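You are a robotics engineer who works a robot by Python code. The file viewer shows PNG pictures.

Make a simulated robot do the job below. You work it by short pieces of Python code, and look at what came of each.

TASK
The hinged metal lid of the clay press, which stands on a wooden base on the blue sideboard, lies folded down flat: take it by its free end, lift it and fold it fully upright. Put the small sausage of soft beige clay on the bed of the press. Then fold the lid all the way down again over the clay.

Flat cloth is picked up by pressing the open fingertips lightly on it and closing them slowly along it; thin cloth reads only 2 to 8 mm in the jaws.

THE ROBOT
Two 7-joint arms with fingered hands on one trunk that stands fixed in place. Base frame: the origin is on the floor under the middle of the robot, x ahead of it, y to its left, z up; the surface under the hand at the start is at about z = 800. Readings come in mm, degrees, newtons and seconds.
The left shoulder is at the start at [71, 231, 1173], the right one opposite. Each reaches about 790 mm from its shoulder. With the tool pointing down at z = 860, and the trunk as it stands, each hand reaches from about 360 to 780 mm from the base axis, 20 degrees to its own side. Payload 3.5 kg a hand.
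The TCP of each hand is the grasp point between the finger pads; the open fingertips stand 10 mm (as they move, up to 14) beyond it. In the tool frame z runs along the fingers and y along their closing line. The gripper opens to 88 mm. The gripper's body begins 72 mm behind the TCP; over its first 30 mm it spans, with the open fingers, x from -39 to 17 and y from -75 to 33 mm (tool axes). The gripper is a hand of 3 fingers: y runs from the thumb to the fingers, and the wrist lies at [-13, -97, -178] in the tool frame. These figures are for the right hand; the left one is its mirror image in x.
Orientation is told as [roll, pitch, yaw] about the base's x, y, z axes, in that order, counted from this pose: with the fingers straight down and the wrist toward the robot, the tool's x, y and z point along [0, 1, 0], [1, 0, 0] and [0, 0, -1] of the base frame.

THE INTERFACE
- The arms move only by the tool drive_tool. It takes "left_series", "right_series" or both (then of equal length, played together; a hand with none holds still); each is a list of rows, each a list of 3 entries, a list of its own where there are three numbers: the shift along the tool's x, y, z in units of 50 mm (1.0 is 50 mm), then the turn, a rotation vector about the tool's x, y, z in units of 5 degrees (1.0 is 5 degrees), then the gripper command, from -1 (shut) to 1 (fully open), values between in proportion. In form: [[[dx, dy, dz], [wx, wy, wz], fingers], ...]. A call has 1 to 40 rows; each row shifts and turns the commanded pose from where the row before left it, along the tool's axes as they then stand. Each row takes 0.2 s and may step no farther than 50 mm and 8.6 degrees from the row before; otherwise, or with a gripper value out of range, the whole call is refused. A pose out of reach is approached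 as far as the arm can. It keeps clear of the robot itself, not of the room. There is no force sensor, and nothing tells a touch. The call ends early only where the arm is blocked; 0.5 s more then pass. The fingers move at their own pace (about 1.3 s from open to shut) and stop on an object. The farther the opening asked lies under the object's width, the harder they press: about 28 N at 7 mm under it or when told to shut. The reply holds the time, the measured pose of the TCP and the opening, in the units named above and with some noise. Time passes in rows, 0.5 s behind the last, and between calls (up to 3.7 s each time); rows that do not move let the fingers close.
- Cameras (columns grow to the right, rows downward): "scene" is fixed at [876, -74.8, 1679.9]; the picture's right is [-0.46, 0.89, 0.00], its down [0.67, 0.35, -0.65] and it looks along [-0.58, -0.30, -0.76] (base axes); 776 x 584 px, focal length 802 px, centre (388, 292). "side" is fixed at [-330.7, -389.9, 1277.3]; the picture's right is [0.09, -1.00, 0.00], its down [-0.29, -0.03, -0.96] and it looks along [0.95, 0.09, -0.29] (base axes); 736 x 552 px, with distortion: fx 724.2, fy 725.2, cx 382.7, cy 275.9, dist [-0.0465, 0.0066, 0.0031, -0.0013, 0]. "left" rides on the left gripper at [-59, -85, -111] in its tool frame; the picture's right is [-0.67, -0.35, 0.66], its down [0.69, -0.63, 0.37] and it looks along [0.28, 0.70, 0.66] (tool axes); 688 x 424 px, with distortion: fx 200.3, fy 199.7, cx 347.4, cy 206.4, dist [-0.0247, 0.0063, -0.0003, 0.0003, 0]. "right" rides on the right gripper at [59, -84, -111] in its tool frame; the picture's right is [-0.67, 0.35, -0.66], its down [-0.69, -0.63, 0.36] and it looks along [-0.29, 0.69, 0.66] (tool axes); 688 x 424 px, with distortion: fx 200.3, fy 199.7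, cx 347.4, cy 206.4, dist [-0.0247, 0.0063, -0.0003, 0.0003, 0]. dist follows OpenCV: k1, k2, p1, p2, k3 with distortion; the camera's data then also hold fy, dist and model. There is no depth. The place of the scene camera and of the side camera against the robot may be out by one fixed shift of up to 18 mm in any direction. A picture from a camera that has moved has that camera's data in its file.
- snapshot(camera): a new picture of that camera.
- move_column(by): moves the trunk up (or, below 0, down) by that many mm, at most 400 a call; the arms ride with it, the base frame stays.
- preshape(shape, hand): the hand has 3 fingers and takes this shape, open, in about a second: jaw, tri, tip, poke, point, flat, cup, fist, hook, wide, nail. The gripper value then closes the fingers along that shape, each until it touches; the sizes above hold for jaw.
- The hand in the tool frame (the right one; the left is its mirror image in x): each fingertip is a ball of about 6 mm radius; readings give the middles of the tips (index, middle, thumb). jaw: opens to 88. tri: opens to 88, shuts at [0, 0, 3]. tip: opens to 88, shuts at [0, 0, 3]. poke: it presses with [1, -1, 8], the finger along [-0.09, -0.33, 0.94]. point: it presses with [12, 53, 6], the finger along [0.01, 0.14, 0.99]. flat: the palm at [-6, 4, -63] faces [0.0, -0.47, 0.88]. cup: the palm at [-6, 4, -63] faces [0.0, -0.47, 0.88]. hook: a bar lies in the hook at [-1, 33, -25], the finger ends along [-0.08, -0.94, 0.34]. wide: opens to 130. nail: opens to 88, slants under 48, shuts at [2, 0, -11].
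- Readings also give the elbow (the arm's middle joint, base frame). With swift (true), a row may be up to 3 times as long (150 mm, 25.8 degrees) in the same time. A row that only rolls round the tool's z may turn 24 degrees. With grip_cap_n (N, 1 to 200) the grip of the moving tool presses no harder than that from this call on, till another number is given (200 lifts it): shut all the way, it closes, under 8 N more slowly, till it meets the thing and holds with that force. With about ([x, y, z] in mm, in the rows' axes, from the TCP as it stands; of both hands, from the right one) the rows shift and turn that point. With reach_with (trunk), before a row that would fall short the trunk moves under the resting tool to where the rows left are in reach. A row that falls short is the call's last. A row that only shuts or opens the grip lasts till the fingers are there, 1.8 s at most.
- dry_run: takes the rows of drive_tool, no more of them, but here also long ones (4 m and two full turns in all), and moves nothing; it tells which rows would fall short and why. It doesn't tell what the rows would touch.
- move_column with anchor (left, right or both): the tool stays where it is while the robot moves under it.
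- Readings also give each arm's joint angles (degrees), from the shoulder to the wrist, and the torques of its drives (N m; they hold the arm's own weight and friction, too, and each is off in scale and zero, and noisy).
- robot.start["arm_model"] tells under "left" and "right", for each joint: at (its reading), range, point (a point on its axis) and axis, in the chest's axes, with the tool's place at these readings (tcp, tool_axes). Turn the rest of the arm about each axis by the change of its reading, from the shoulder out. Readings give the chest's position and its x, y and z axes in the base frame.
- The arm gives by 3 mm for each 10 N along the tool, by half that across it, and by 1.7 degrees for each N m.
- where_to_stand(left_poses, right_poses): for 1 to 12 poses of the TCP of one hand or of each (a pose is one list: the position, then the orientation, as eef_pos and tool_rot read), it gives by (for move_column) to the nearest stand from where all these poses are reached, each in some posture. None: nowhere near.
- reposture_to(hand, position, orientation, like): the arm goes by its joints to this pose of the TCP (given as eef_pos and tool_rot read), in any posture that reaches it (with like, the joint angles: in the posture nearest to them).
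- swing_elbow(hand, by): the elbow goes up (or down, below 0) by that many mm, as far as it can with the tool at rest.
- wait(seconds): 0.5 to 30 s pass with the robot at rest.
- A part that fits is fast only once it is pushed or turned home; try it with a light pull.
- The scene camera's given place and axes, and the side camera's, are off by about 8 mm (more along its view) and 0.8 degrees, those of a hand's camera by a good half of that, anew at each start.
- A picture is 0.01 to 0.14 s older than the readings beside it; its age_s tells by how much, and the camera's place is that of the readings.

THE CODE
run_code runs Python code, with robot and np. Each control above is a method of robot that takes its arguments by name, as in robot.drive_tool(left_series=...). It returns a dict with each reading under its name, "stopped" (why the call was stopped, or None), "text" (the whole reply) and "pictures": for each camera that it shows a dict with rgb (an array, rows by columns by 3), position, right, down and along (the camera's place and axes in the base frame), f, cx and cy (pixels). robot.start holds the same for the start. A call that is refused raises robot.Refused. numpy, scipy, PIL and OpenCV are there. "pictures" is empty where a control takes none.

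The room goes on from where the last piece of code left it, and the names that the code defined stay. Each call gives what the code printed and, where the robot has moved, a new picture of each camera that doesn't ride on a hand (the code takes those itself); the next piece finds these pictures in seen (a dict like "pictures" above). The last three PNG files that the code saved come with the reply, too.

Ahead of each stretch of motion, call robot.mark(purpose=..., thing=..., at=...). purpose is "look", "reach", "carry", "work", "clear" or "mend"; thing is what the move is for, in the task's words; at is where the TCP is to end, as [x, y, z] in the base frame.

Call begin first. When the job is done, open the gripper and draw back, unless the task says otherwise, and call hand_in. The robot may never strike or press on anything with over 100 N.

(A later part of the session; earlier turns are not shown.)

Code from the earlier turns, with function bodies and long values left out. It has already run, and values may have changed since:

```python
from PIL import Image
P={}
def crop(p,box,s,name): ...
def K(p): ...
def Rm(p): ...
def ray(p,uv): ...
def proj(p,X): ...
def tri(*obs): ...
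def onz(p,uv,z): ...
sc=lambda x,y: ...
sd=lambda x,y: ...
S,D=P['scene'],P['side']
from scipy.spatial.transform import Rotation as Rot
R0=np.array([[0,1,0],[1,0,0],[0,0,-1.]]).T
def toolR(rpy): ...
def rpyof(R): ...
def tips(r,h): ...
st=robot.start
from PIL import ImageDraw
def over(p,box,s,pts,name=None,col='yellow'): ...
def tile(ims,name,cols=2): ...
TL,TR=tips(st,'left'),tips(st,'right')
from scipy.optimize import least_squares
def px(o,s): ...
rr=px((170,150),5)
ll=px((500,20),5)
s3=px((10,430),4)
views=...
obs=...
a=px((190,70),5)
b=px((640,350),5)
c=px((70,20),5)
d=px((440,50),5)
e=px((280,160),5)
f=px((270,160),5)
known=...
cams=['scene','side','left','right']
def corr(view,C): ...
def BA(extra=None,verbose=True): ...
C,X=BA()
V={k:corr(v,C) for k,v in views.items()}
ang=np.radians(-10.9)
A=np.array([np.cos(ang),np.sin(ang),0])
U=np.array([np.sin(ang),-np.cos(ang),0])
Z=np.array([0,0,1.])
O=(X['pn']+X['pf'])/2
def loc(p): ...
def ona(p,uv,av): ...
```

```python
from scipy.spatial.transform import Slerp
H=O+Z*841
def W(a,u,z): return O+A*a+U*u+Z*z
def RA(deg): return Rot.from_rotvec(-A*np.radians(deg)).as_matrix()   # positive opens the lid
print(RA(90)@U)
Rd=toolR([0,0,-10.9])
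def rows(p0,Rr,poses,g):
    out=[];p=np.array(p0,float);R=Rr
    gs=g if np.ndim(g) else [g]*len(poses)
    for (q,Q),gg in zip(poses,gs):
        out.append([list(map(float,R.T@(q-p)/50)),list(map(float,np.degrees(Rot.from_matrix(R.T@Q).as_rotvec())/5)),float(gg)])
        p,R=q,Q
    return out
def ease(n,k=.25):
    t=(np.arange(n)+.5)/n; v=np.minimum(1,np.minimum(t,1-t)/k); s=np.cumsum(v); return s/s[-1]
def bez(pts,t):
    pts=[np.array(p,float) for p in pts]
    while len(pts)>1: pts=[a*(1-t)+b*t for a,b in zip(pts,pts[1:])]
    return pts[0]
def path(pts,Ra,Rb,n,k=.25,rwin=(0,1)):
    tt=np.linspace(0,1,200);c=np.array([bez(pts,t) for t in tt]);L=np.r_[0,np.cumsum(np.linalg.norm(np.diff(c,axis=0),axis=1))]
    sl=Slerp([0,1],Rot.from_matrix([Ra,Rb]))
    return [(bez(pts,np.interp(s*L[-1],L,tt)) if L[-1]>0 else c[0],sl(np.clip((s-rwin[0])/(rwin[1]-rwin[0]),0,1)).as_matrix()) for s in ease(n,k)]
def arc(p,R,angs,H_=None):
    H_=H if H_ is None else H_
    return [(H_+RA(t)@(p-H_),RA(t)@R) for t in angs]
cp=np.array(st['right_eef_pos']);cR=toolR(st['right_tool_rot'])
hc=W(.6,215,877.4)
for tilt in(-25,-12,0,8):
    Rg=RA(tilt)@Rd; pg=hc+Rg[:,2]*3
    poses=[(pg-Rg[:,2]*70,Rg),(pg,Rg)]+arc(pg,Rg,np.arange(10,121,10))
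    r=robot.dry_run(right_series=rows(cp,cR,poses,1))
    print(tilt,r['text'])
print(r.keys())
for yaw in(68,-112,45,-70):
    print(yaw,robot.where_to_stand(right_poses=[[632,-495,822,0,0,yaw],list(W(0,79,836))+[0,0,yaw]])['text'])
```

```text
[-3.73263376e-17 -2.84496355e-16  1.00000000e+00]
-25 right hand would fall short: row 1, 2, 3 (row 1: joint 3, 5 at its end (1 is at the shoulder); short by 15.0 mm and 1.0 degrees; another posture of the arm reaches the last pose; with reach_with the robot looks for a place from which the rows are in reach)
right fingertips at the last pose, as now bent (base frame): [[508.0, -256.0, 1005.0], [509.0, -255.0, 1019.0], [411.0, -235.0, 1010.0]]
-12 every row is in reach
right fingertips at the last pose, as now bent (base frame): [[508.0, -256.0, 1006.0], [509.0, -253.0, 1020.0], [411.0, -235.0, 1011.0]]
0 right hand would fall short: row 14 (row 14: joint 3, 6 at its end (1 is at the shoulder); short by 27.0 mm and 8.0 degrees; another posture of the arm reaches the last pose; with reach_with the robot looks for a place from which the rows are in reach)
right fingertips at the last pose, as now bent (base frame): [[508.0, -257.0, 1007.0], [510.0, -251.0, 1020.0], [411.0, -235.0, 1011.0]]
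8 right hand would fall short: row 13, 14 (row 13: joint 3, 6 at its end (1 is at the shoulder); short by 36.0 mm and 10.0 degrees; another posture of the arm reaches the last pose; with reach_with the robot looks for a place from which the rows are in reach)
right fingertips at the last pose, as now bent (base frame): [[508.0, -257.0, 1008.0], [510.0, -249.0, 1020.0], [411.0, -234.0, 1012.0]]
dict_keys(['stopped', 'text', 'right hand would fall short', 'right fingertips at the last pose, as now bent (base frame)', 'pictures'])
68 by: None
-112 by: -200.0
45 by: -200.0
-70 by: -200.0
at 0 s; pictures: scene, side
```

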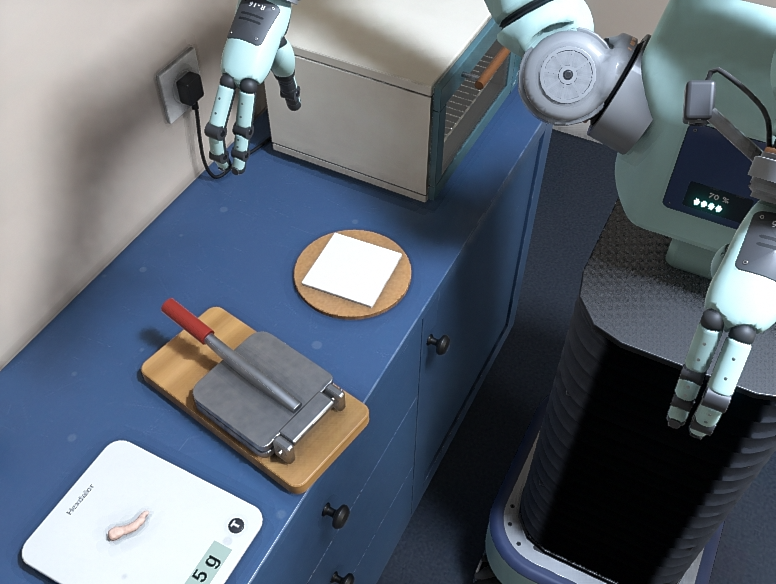

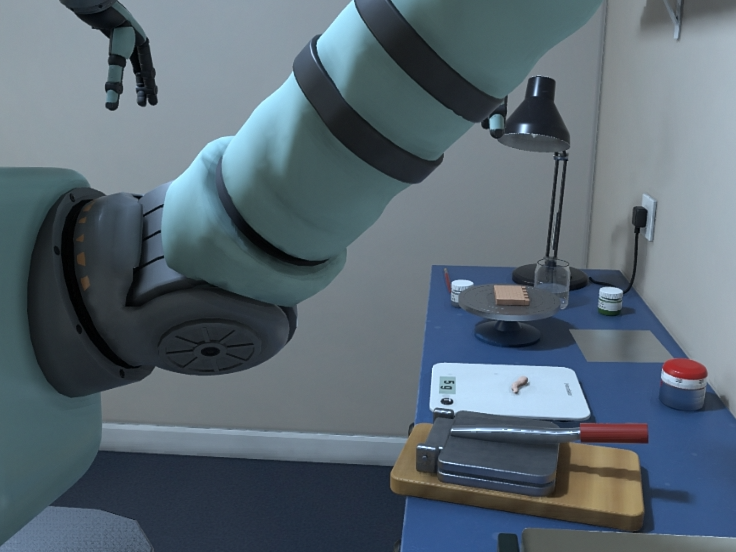

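```python
def pose6(p,R): return list(map(float,p))+list(map(float,rpyof(R)))
def wts(ps):
    r=robot.where_to_stand(right_poses=ps); return r['text']
cl=np.array([632,-495,822.])
for yaw in(-130,-112,-95,-80,-60,-20,20,45,55,68):
    out=[]
    for t in(0,10,20,30):
        Rz=toolR([0,0,yaw]); best=None
        # lean about the closing line so that the wrist comes toward the robot
        for sg in(1,-1):
            R=Rz@Rot.from_rotvec([0,np.radians(sg*t),0]).as_matrix(); w=cl+R@[-13,-97,-178]
            dd=np.linalg.norm(w-[71,-231,1173])
            if best is None or dd<best[0]: best=(dd,R,sg)
        out.append((t*best[2],round(best[0]),wts([pose6(cl,best[1])]),wts([pose6(W(0,79,836),best[1])])))
    print(yaw,out)
for tilt in(-20,-12,0):
    Rg=RA(tilt)@Rd; pg=hc+Rg[:,2]*3
    ps=[pose6(*q) for q in arc(pg,Rg,np.arange(0,111,22))]
    print(tilt,wts(ps),wts(ps+[[632,-495,822,0,0,-112]]))
```

```text
-130 [(0, 663, 'by: None', 'by: 0.0'), (10, 637, 'by: -200.0', 'by: 0.0'), (20, 615, 'by: -200.0', 'by: 0.0'), (30, 596, 'by: -200.0', 'by: 0.0')]
-112 [(0, 633, 'by: -200.0', 'by: 0.0'), (10, 605, 'by: -200.0', 'by: 0.0'), (20, 581, 'by: -200.0', 'by: 0.0'), (30, 561, 'by: -200.0', 'by: 0.0')]
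-95 [(0, 606, 'by: -200.0', 'by: 0.0'), (10, 579, 'by: -200.0', 'by: 0.0'), (20, 555, 'by: -200.0', 'by: 0.0'), (30, 536, 'by: -100.0', 'by: 0.0')]
-80 [(0, 584, 'by: -200.0', 'by: 0.0'), (10, 560, 'by: -200.0', 'by: 0.0'), (20, 540, 'by: -100.0', 'by: 0.0'), (30, 524, 'by: -100.0', 'by: 0.0')]
-60 [(0, 562, 'by: -200.0', 'by: 0.0'), (10, 546, 'by: -200.0', 'by: 0.0'), (20, 533, 'by: -100.0', 'by: 0.0'), (30, 525, 'by: -100.0', 'by: 0.0')]
-20 [(0, 553, 'by: -200.0', 'by: 0.0'), (-10, 550, 'by: -200.0', 'by: 0.0'), (-20, 551, 'by: -200.0', 'by: 0.0'), (-30, 555, 'by: -200.0', 'by: 0.0')]
20 [(0, 592, 'by: -200.0', 'by: 0.0'), (-10, 569, 'by: -200.0', 'by: 0.0'), (-20, 548, 'by: -200.0', 'by: 0.0'), (-30, 532, 'by: -100.0', 'by: 0.0')]
45 [(0, 631, 'by: -200.0', 'by: 0.0'), (-10, 602, 'by: -200.0', 'by: 0.0'), (-20, 575, 'by: -200.0', 'by: 0.0'), (-30, 552, 'by: -200.0', 'by: 0.0')]
55 [(0, 648, 'by: -200.0', 'by: 0.0'), (-10, 618, 'by: -200.0', 'by: 0.0'), (-20, 590, 'by: -200.0', 'by: 0.0'), (-30, 566, 'by: -200.0', 'by: 0.0')]
68 [(0, 668, 'by: None', 'by: 0.0'), (-10, 639, 'by: -200.0', 'by: 0.0'), (-20, 612, 'by: -200.0', 'by: 0.0'), (-30, 589, 'by: -200.0', 'by: 0.0')]
-20 by: 0.0 by: -200.0
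-12 by: 0.0 by: -200.0
0 by: 0.0 by: -200.0
at 0 s; pictures: scene, side
```

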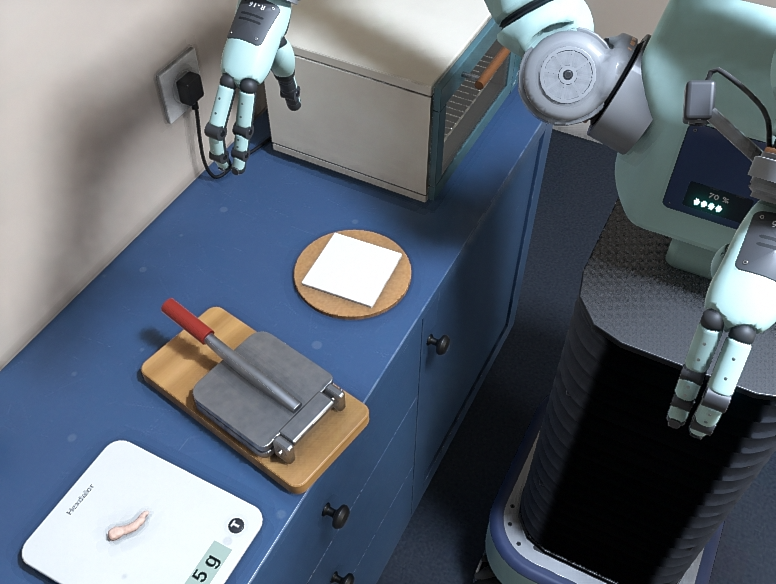

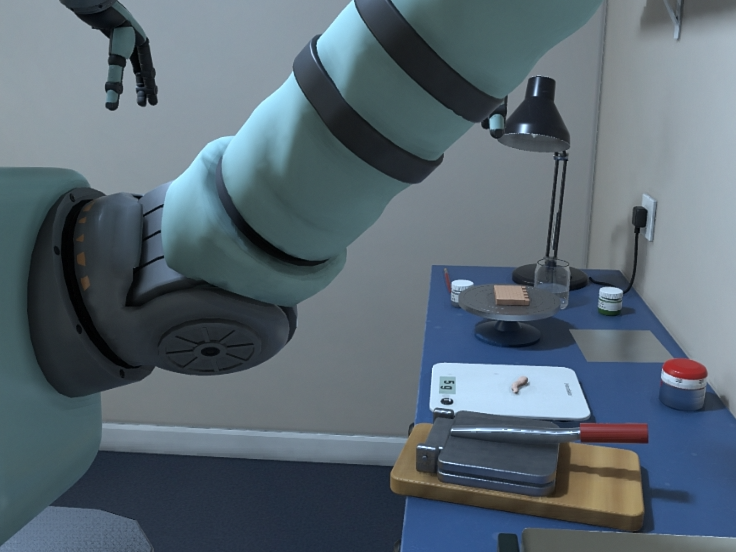

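```python
gv=lambda w:2*w/88-1
last=st
def go(poses,g,dry=False,**kw):
    global cp,cR,last
    rw=rows(cp,cR,poses,g)
    if dry:
        r=robot.dry_run(right_series=rw); print(r['text']); return r
    r=robot.drive_tool(right_series=rw,**kw); last=r
    cp,cR=poses[-1]
    e=np.array(r['right_eef_pos'])-cp; er=np.degrees(Rot.from_matrix(toolR(r['right_tool_rot'])@cR.T).as_rotvec())
    print('stopped',r['stopped'],'t',r['t'],'pos',r['right_eef_pos'],'err',e.round(1),er.round(1),'open',r['right_opening'])
    for k in['right_joint angles','right_joint torques','right_elbow','right_fingertips','chest position']: print(' ',k,r.get(k))
    return r
def shot(name,cam='right'):
    r=robot.snapshot(camera=cam); p=r['pictures'][cam]
    Rt=toolR(last[cam+'_tool_rot']) if cam in('left','right') else None
    views[name]=(cam,p,Rt); V[name]=corr(views[name],C); return V[name]
Rg=RA(-10)@Rd; pg=hc+Rg[:,2]*3
pre=pg-Rg[:,2]*55
poses=path([cp,pre-Rg[:,2]*120,pre],cR,Rg,14)
r=go(poses+[(pg,Rg)]+arc(pg,Rg,np.arange(6,121,6)),1,dry=True)
if 'every row' in r['text']:
    robot.mark(purpose='reach',thing='free end of the lid of the clay press',at=pg.round().tolist())
    go(poses,np.linspace(1,gv(60),14))
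    q=shot('r1')
    pts=[W(.5,169.3,870.7),W(.8,241.7,881.1),hc,X['pn'],X['pf'],X['rod']]+list(tips(last,'right'))
    over(q,(0,0,688,424),2,pts,'c1.png')
```

```text
every row is in reach
right fingertips at the last pose, as now bent (base frame): [[508.0, -256.0, 1006.0], [510.0, -252.0, 1020.0], [411.0, -234.0, 1011.0]]
stopped None t 3.8 pos [391.4, -597.5, 929.5] err [-2.   1.1  0.9] [-0.1  0.3  0.1] open 58.7
  right_joint angles [66.0, 117.8, -95.0, 94.5, 150.8, -27.0, -20.1]
  right_joint torques [3.22, 8.57, 5.02, -2.04, 0.13, 0.26, 0.01]
  right_elbow [60.5, -518.0, 1252.7]
  right_fingertips [[5.0, 36.0, 3.7], [-8.2, 36.2, 3.4], [0.6, -36.6, 1.7]]
  chest position [14.7, -2.6, 1150.2]
at 4 s; pictures: scene, side, c1.png
```

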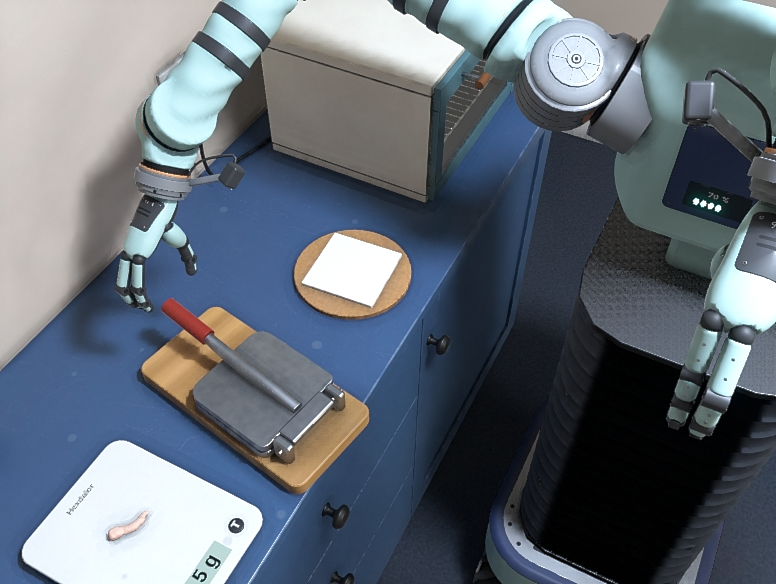

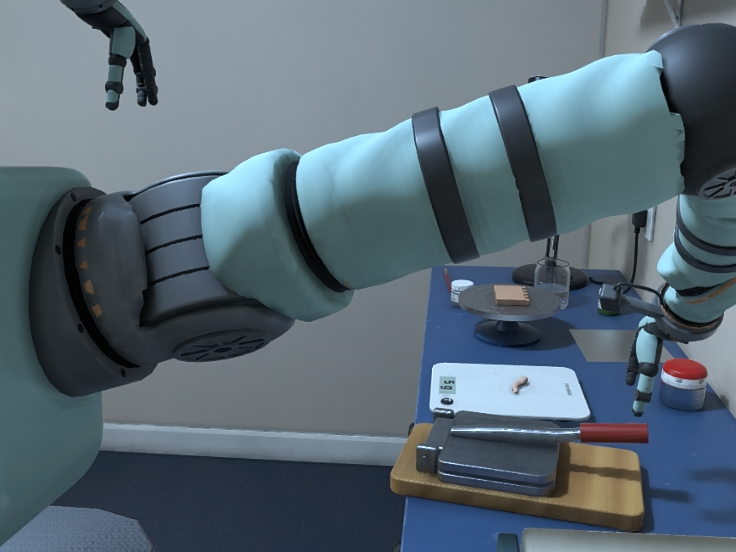

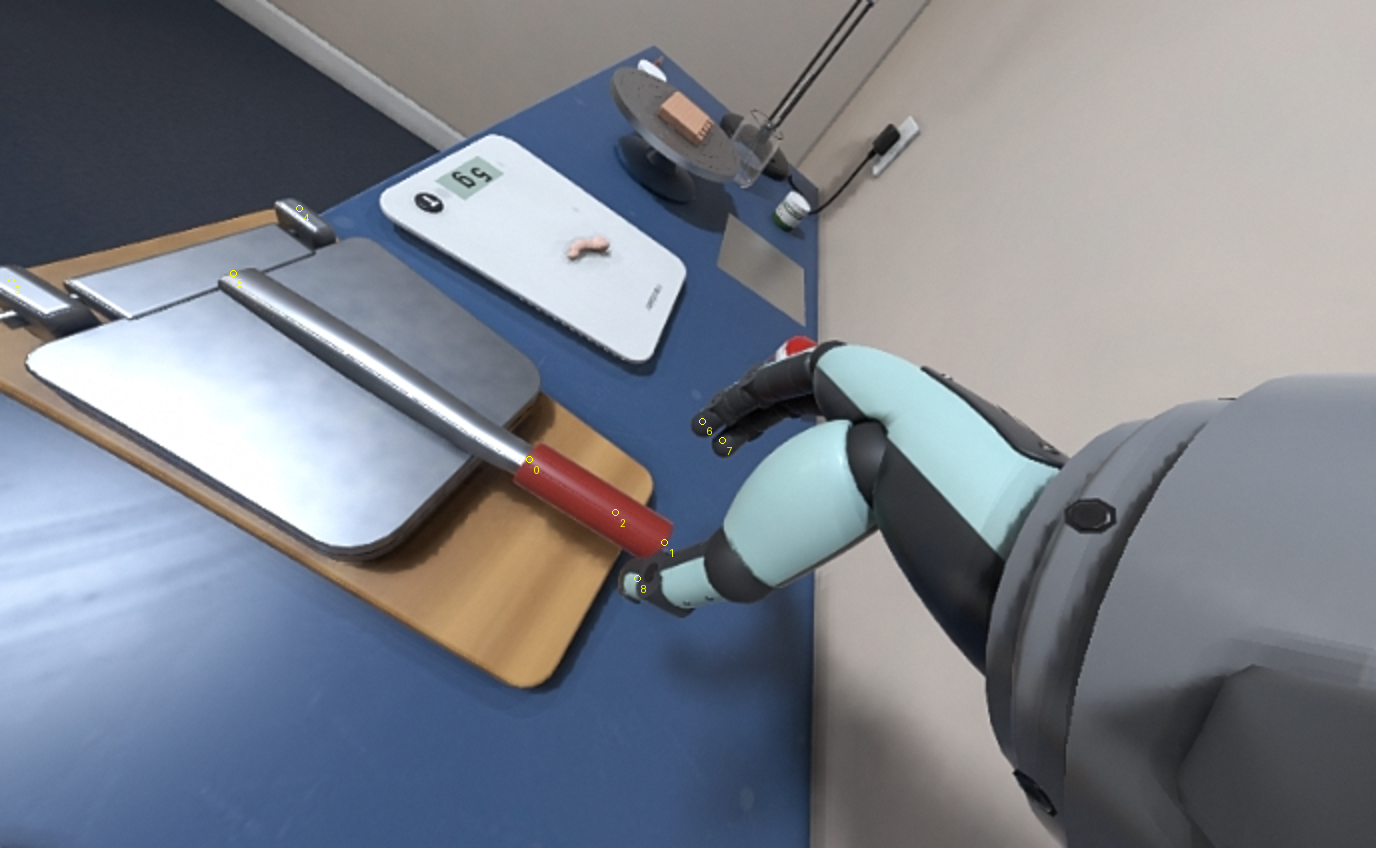

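```python
T1=tips(last,'right')
q=V['r1']
tile([over(q,(170,55,320,145),5,[]),over(q,(240,195,390,315),5,[]),over(q,(0,90,180,190),4,[]),
      over(corr(('scene',seen['scene'],None),C),(105,230,225,340),6,T1)],'c1.png')
over(corr(('side',seen['side'],None),C),(590,340,690,450),6,T1,'c2.png')
```

```text
at 4 s; pictures: c1.png, c2.png
```

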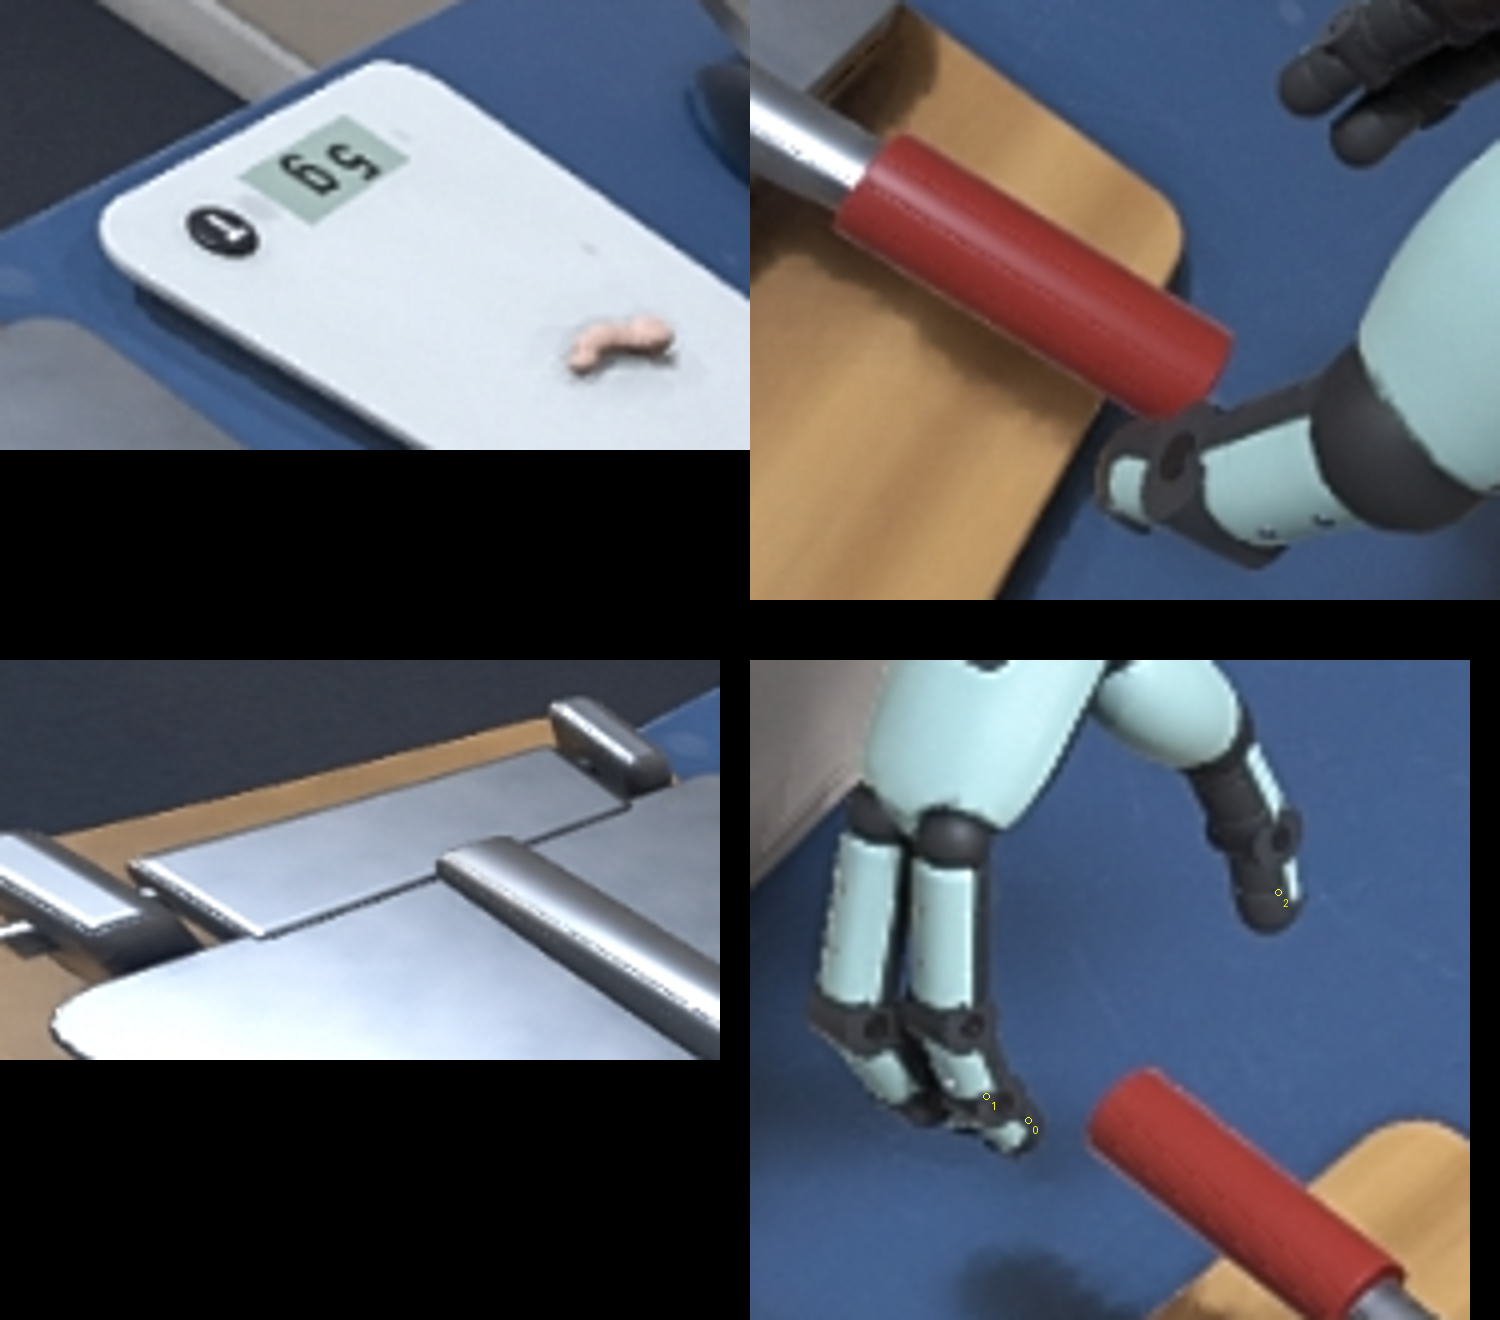

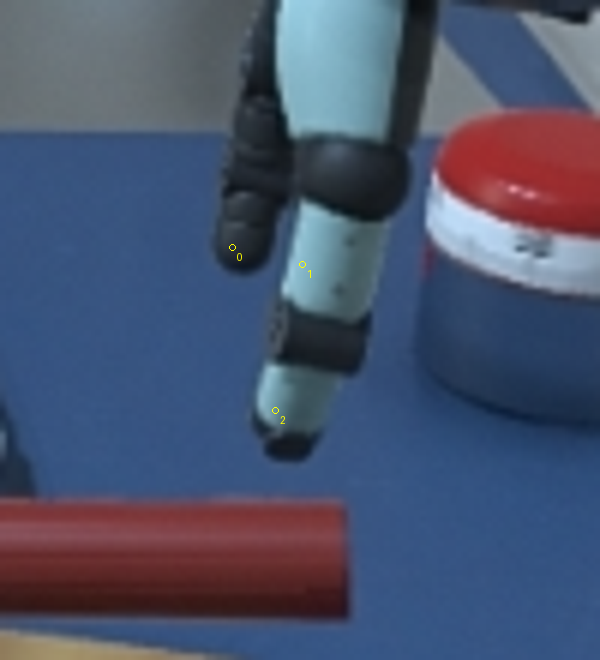

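```python
a=px((170,55),5);b=px((240,195),5);c=px((0,90),4);d=px((105,230),6);e=px((590,340),6)
obs+=[('T','r1',a(223,231),.5),('dtr','r1',a(311,226),.5),('dbr','r1',a(238,178),.5),('dtl','r1',a(410,157),.5),('dbl','r1',a(346,114),.5),('spot','r1',a(589,248),.5),
('cthin','r1',a(580,360),.8),('cthick','r1',a(652,332),.8),('hbase','r1',b(868-750,183),1),('htip','r1',b(1193-750,376),1),
('pf','r1',c(605,725-660),1),('pn','r1',c(62,872-660),2),('rod','r1',c(472,858-660),2),('spot2','r1',c(690,745-660),1),('spot3','r1',b(1291-750,10),1)]
known+=[(T1[0],'scene',d(1020-750,1130-660),1.2),(T1[2],'scene',d(1268-750,902-660),1),(T1[0],'side',e(243,245),.8),(T1[2],'side',e(286,420),1),
(T1[0],'r1',b(1307-750,88),.8),(T1[1],'r1',b(1360-750,137),.8)]
C,X=BA(); V={k:corr(v,C) for k,v in views.items()}
O=(X['pn']+X['pf'])/2;O[2]=0
for n in ['pn','pf','rod','hbase','htip']: print(n,loc(X[n]))
s4=px((400,395),10); s5=px((250,370),10)
for av in (-52,-54,-56): print(ona(V['side'],s4(245,625),av),ona(V['scene'],s5(303,822),-av))
```

```text
rms 0.6289700914196759 [-20.3   2.9  -1.8]
scene [-30.81   6.06  -4.3    0.5    0.08  -0.43]
side [-18.41   1.19  -0.19  -0.06   0.03   0.05]
left [ 0.78 -1.01  2.58  0.29  0.16  0.14]
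right [ 2.35 -2.25 -3.8   0.21 -0.19  0.04]
T [ 577.  -390.7  817.2] [1.2 0.7 0.9]
cthick [ 647.9 -502.3  822.3] [1.4 1.1 1.4]
cthin [ 612.3 -488.5  820.6] [1.3 1.  1.3]
dbl [ 660.9 -379.6  817.3] [1.6 0.9 1.1]
dbr [ 601.6 -379.8  817.2] [1.3 0.8 1. ]
dtl [ 661.8 -402.5  817.1] [1.6 0.9 1.1]
dtr [ 602.2 -402.5  817. ] [1.2 0.8 1. ]
hbase [ 401.4 -542.8  872. ] [1.2 0.7 1.3]
htip [ 389.1 -613.2  881.9] [1.2 0.9 1.3]
pf [ 479.1 -385.7  853.4] [1.2 0.8 1. ]
pn [ 389.2 -368.7  853.3] [1.2 0.8 1. ]
rod [ 429.1 -397.4  852.6] [1.4 1.  1.6]
spot [ 679.7 -464.8  817. ] [1.3 0.9 1. ]
spot2 [ 536.2 -360.4  798.3] [1.4 1.  1.4]
spot3 [ 569.  -643.4  798.4] [1.2 1.3 1.4]
spot4 [ 304.9 -447.   798.4] [1.3 1.2 1.5]
big dbr right [-0.6  2.5]
big dbr left [-2.3 -0. ]
big pf left [2.2 1. ]
pn [-4.580e+01  1.000e-01  8.533e+02]
pf [ 4.580e+01 -1.000e-01  8.534e+02]
rod [ -1.1  20.8 852.6]
hbase [ -0.9 168.9 872. ]
htip [4.000e-01 2.403e+02 8.819e+02]
[-5.200e+01 -8.000e-01  8.421e+02] [5.200e+01 6.000e-01 8.406e+02]
[-5.400e+01 -4.000e-01  8.433e+02] [ 54.   -2.  846.3]
[-5.600e+01  1.000e-01  8.445e+02] [ 56.   -4.6 851.9]
at 4 s; pictures: none, as the robot has not moved
```

```python
H=O+Z*842
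hc=W(0,213,878.1); pg=hc+Rg[:,2]*1.5
poses=path([cp,pg],cR,Rg,5,k=.35)
go(poses+[(pg,Rg)],[gv(60),gv(56),gv(52),gv(48),gv(44),-1])
q=shot('r2')
tile([over(q,(240,170,440,330),4,[hc]+list(tips(last,'right'))),over(corr(('side',robot.snapshot(camera='side')['pictures']['side'],None),C),(560,370,690,470),6,tips(last,'right'))],'c1.png')
```

```text
stopped None t 7.2 pos [393.2, -583.8, 877.4] err [-0.7  2.3  0.8] [-0.1  0.2  0.2] open 15.6
  right_joint angles [64.7, 112.7, -100.7, 95.1, 157.9, -17.2, -32.5]
  right_joint torques [4.24, 10.23, 4.36, -4.32, 0.03, 0.57, 0.04]
  right_elbow [77.6, -525.4, 1236.0]
  right_fingertips [[0.8, 14.9, 3.4], [-10.2, 14.9, 2.3], [-0.9, -12.6, 1.7]]
  chest position [14.9, -2.3, 1150.2]
at 7 s; pictures: scene, side, c1.png
```

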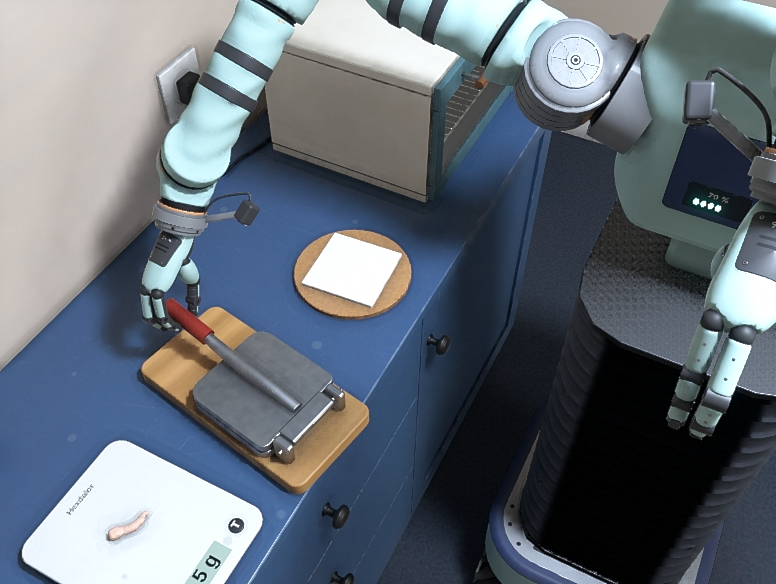

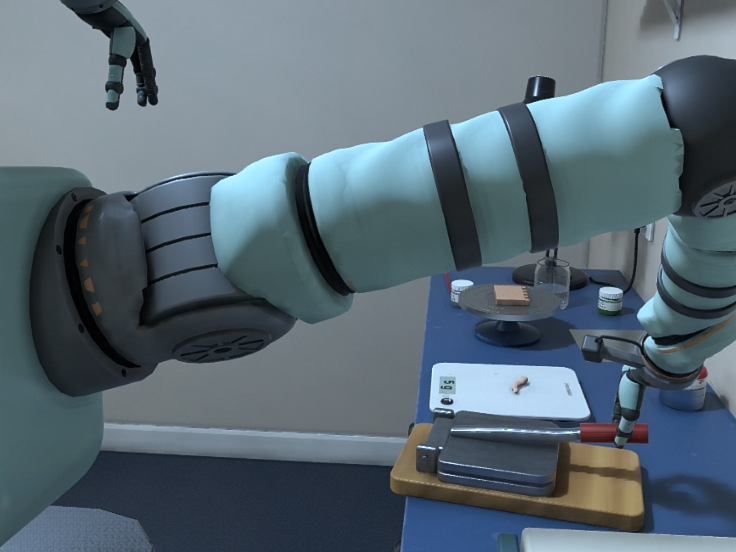

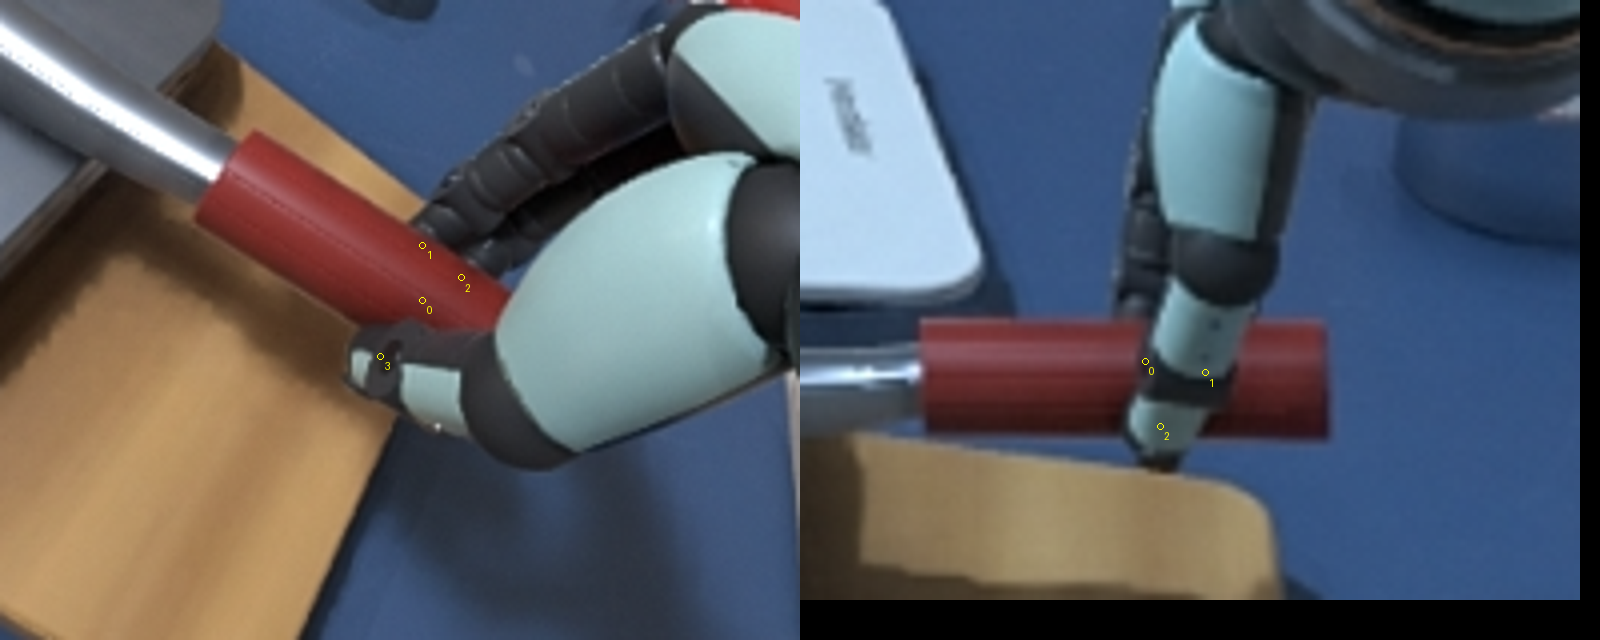

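```python
cp=np.array(last['right_eef_pos']); pG,RG=cp.copy(),cR.copy()
angs=90*ease(24,.2)
poses=arc(pG,RG,angs)
r=go(poses+arc(pG,RG,np.arange(94,119,4)),-1,dry=True)
if 'every row' in r['text']:
    robot.mark(purpose='work',thing='lid of the clay press',at=poses[-1][0].round().tolist())
    go(poses,-1)
def lidpts(t):
    L=[W(0,168.9,872),W(0,240.3,881.9),W(-65,130,848),W(65,130,848),W(-65,28,848),W(65,28,848)]
    return [H+RA(t)@(p-H) for p in L]
def fixed(cam):
    return corr((cam,robot.snapshot(camera=cam)['pictures'][cam],None),C)
q=shot('r3')
over(q,(0,0,688,424),2,lidpts(90)+[X['pn'],X['pf']],'c1.png')
over(fixed('scene'),(120,180,480,510),3,lidpts(90)+[X['pn'],X['pf']],'c2.png')
```

```text
every row is in reach
right fingertips at the last pose, as now bent (base frame): [[471.0, -256.0, 1011.0], [472.0, -253.0, 1022.0], [444.0, -249.0, 1013.0]]
stopped None t 12.5 pos [438.3, -343.5, 1053.1] err [-1.4 -1.3  0.5] [-0.3  0.3  0.1] open 0.0
  right_joint angles [125.8, 51.3, -132.0, 125.8, 124.4, -152.9, 136.2]
  right_joint torques [10.76, 1.21, 3.71, -0.99, -0.66, -0.52, -0.01]
  right_elbow [314.9, -334.0, 1318.0]
  right_fingertips [[4.8, 0.1, 2.4], [-9.3, 3.3, 3.0], [-2.5, 1.1, 1.7]]
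  chest position [13.8, -0.8, 1148.0]
at 12 s; pictures: scene, side, c1.png, c2.png
```

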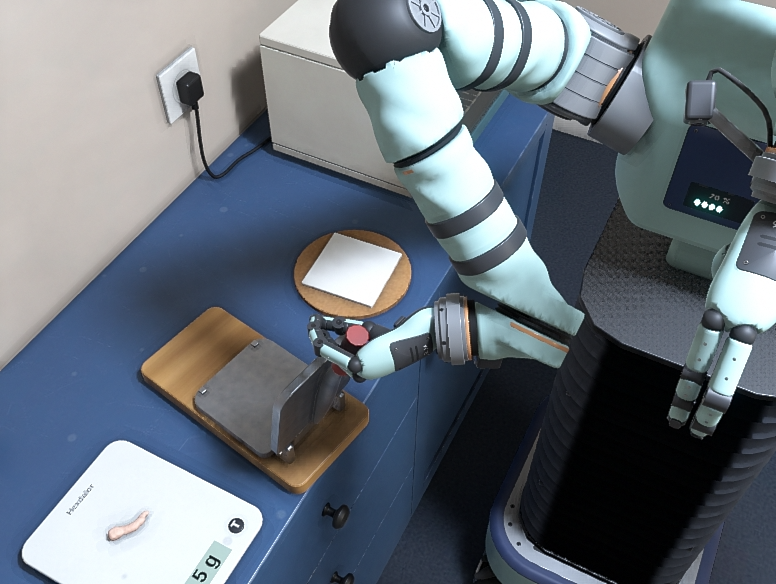

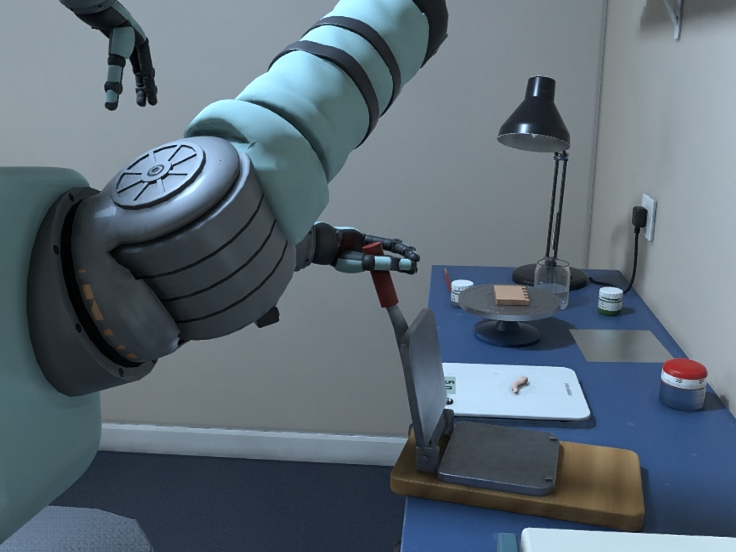

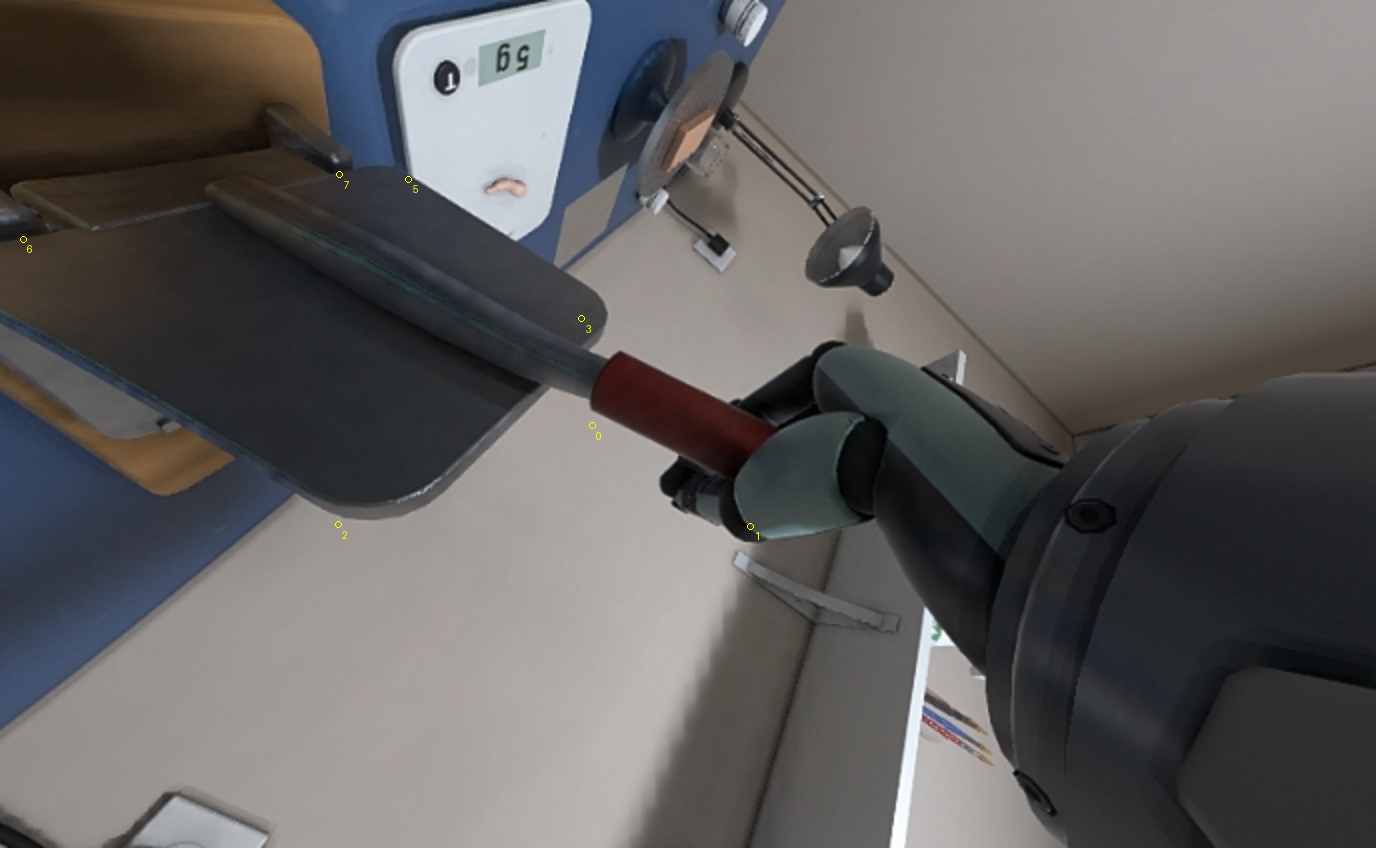

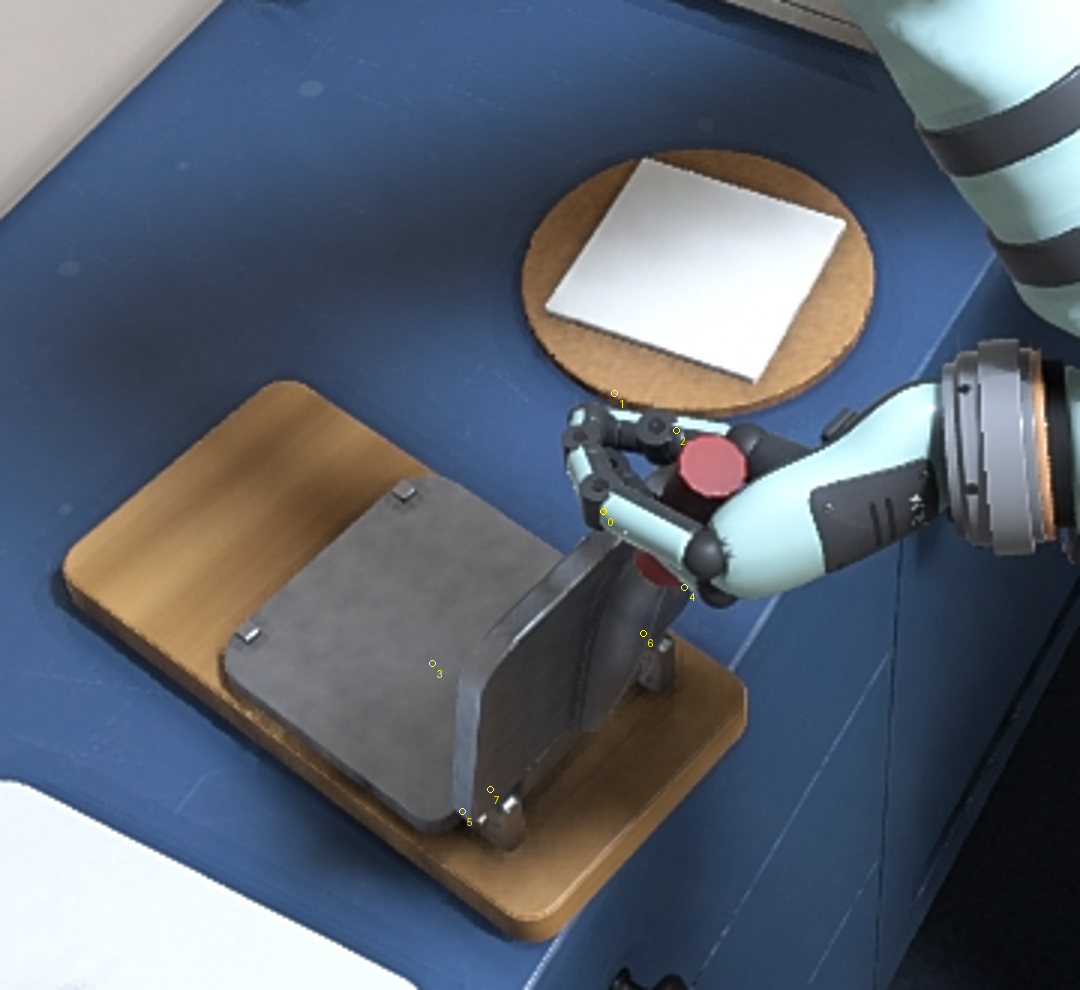

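```python
def lidangle(verbose=True):
    out={}
    for cam in('scene','side'):
        p=fixed(cam); out[cam]=p
    return out
F=lidangle()
s6=px((120,180),3)
def ang_from(p,uv,ref):
    l=ona(p,uv,0); 
    a1=np.degrees(np.arctan2(l[2]-842,l[1])); a0=np.degrees(np.arctan2(ref[1]-842,ref[0]))
    return round(a1-a0,1),round(np.hypot(l[2]-842,l[1]),1),round(np.hypot(ref[1]-842,ref[0]),1)
ts=np.arange(80,125,.1)
def fitang(p,uv,X0):
    e=np.linalg.norm(proj(p,[H+RA(t)@(X0-H) for t in ts])-uv,axis=1); return round(ts[e.argmin()],1),round(e.min(),1)
HT,HB=W(0,240.3,881.9),W(0,168.9,872)
print(fitang(F['scene'],s6(712,465),HT),fitang(F['side'],(372,247),HT),fitang(F['side'],(388.5,305),HB),fitang(V['r3'],(303,189),HB))
t=fitang(F['scene'],s6(712,465),HT)[0]
Rt=toolR(last['right_tool_rot'])
for u_,z_ in((213,878.1),(240.3,881.9)):
    print(Rt.T@(H+RA(t)@(W(0,u_,z_)-H)-last['right_eef_pos']))
over(F['side'],(290,200,570,520),3,lidpts(t),'c1.png')
over(F['scene'],(290,290,420,400),7,lidpts(t),'c2.png')
```

```text
(np.float64(99.1), np.float64(2.4)) (np.float64(99.5), np.float64(1.9)) (np.float64(99.9), np.float64(0.8)) (np.float64(98.7), np.float64(1.9))
[ 12.36474726   2.38775276 -33.86506743]
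[-12.25406016   2.30983978 -46.26015722]
at 12 s; pictures: c1.png, c2.png
```

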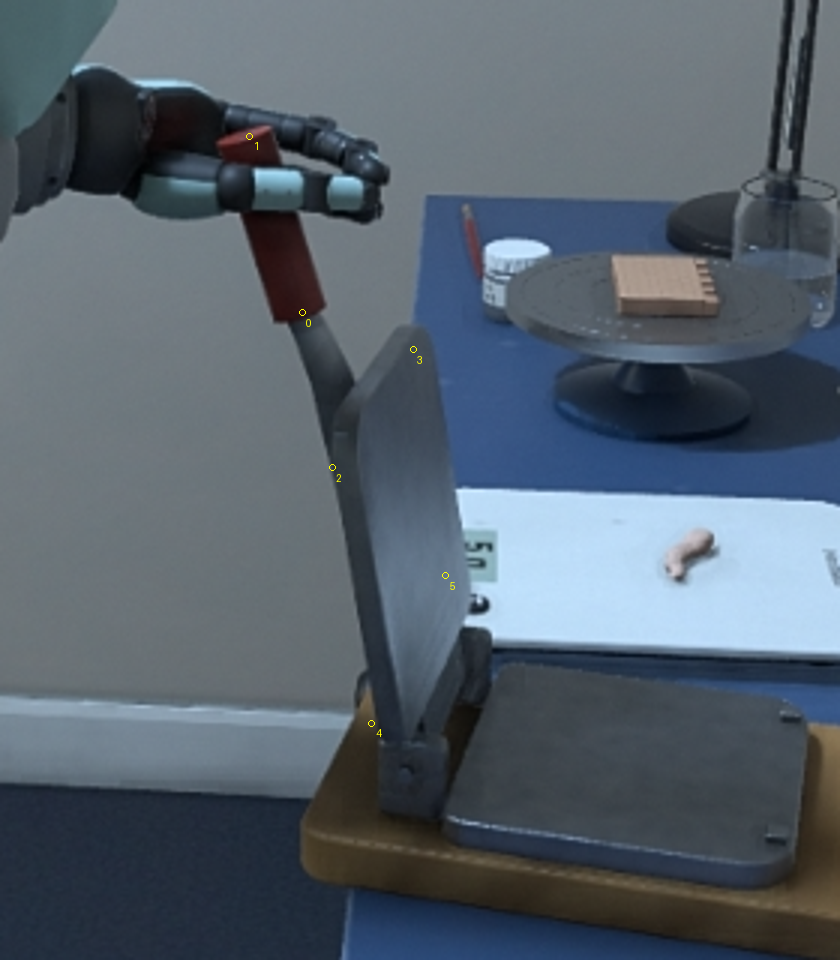

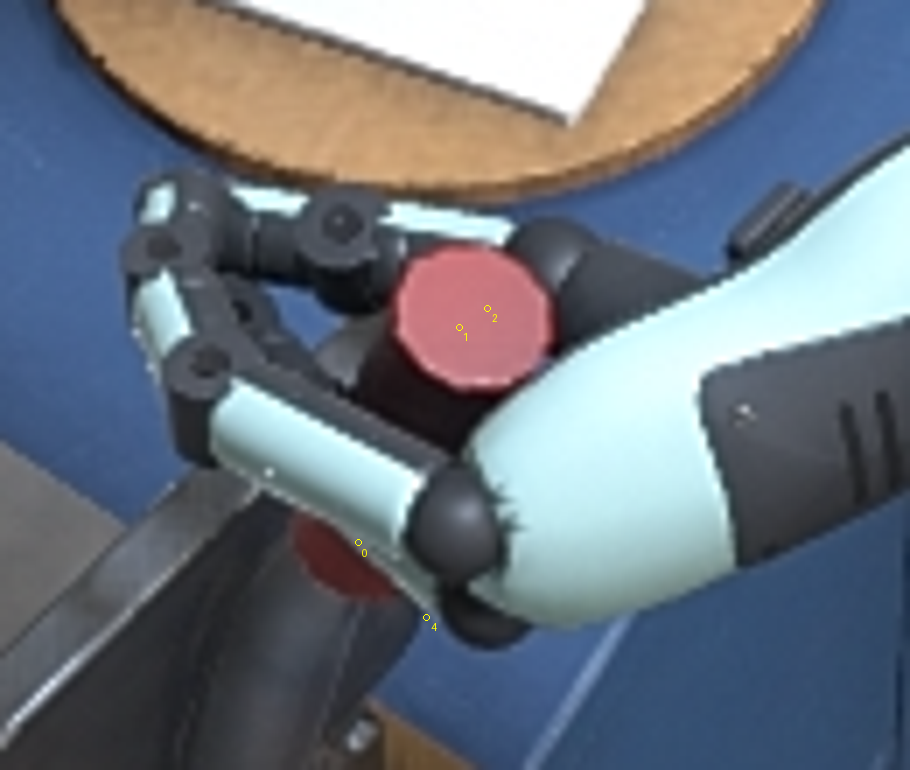

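```python
F0=F
poses=arc(pG,RG,90+7*ease(5,.35))
robot.mark(purpose='work',thing='lid of the clay press',at=poses[-1][0].round().tolist())
go(poses,-1,grip_cap_n=6)
F=lidangle(); q=shot('r4')
tile([over(F0['side'],(290,200,570,520),3,lidpts(100)),over(F['side'],(290,200,570,520),3,lidpts(100))],'c1.png')
tile([over(F0['scene'],(250,290,420,500),4,lidpts(100)),over(F['scene'],(250,290,420,500),4,lidpts(100))],'c2.png')
```

```text
stopped None t 14.0 pos [444.3, -318.7, 1047.7] err [-0.2 -1.4  1. ] [ 0.  -0.  -0.2] open 0.0
  right_joint angles [127.3, 38.7, -137.0, 120.6, 128.7, -149.2, 135.8]
  right_joint torques [10.55, 1.24, 3.03, -1.16, -0.31, 0.19, 0.15]
  right_elbow [334.6, -271.7, 1316.8]
  right_fingertips [[4.8, 1.8, 3.2], [-8.7, 4.6, 3.0], [-3.2, -0.2, 0.9]]
  chest position [14.4, -0.8, 1149.5]
at 14 s; pictures: scene, side, c1.png, c2.png
```

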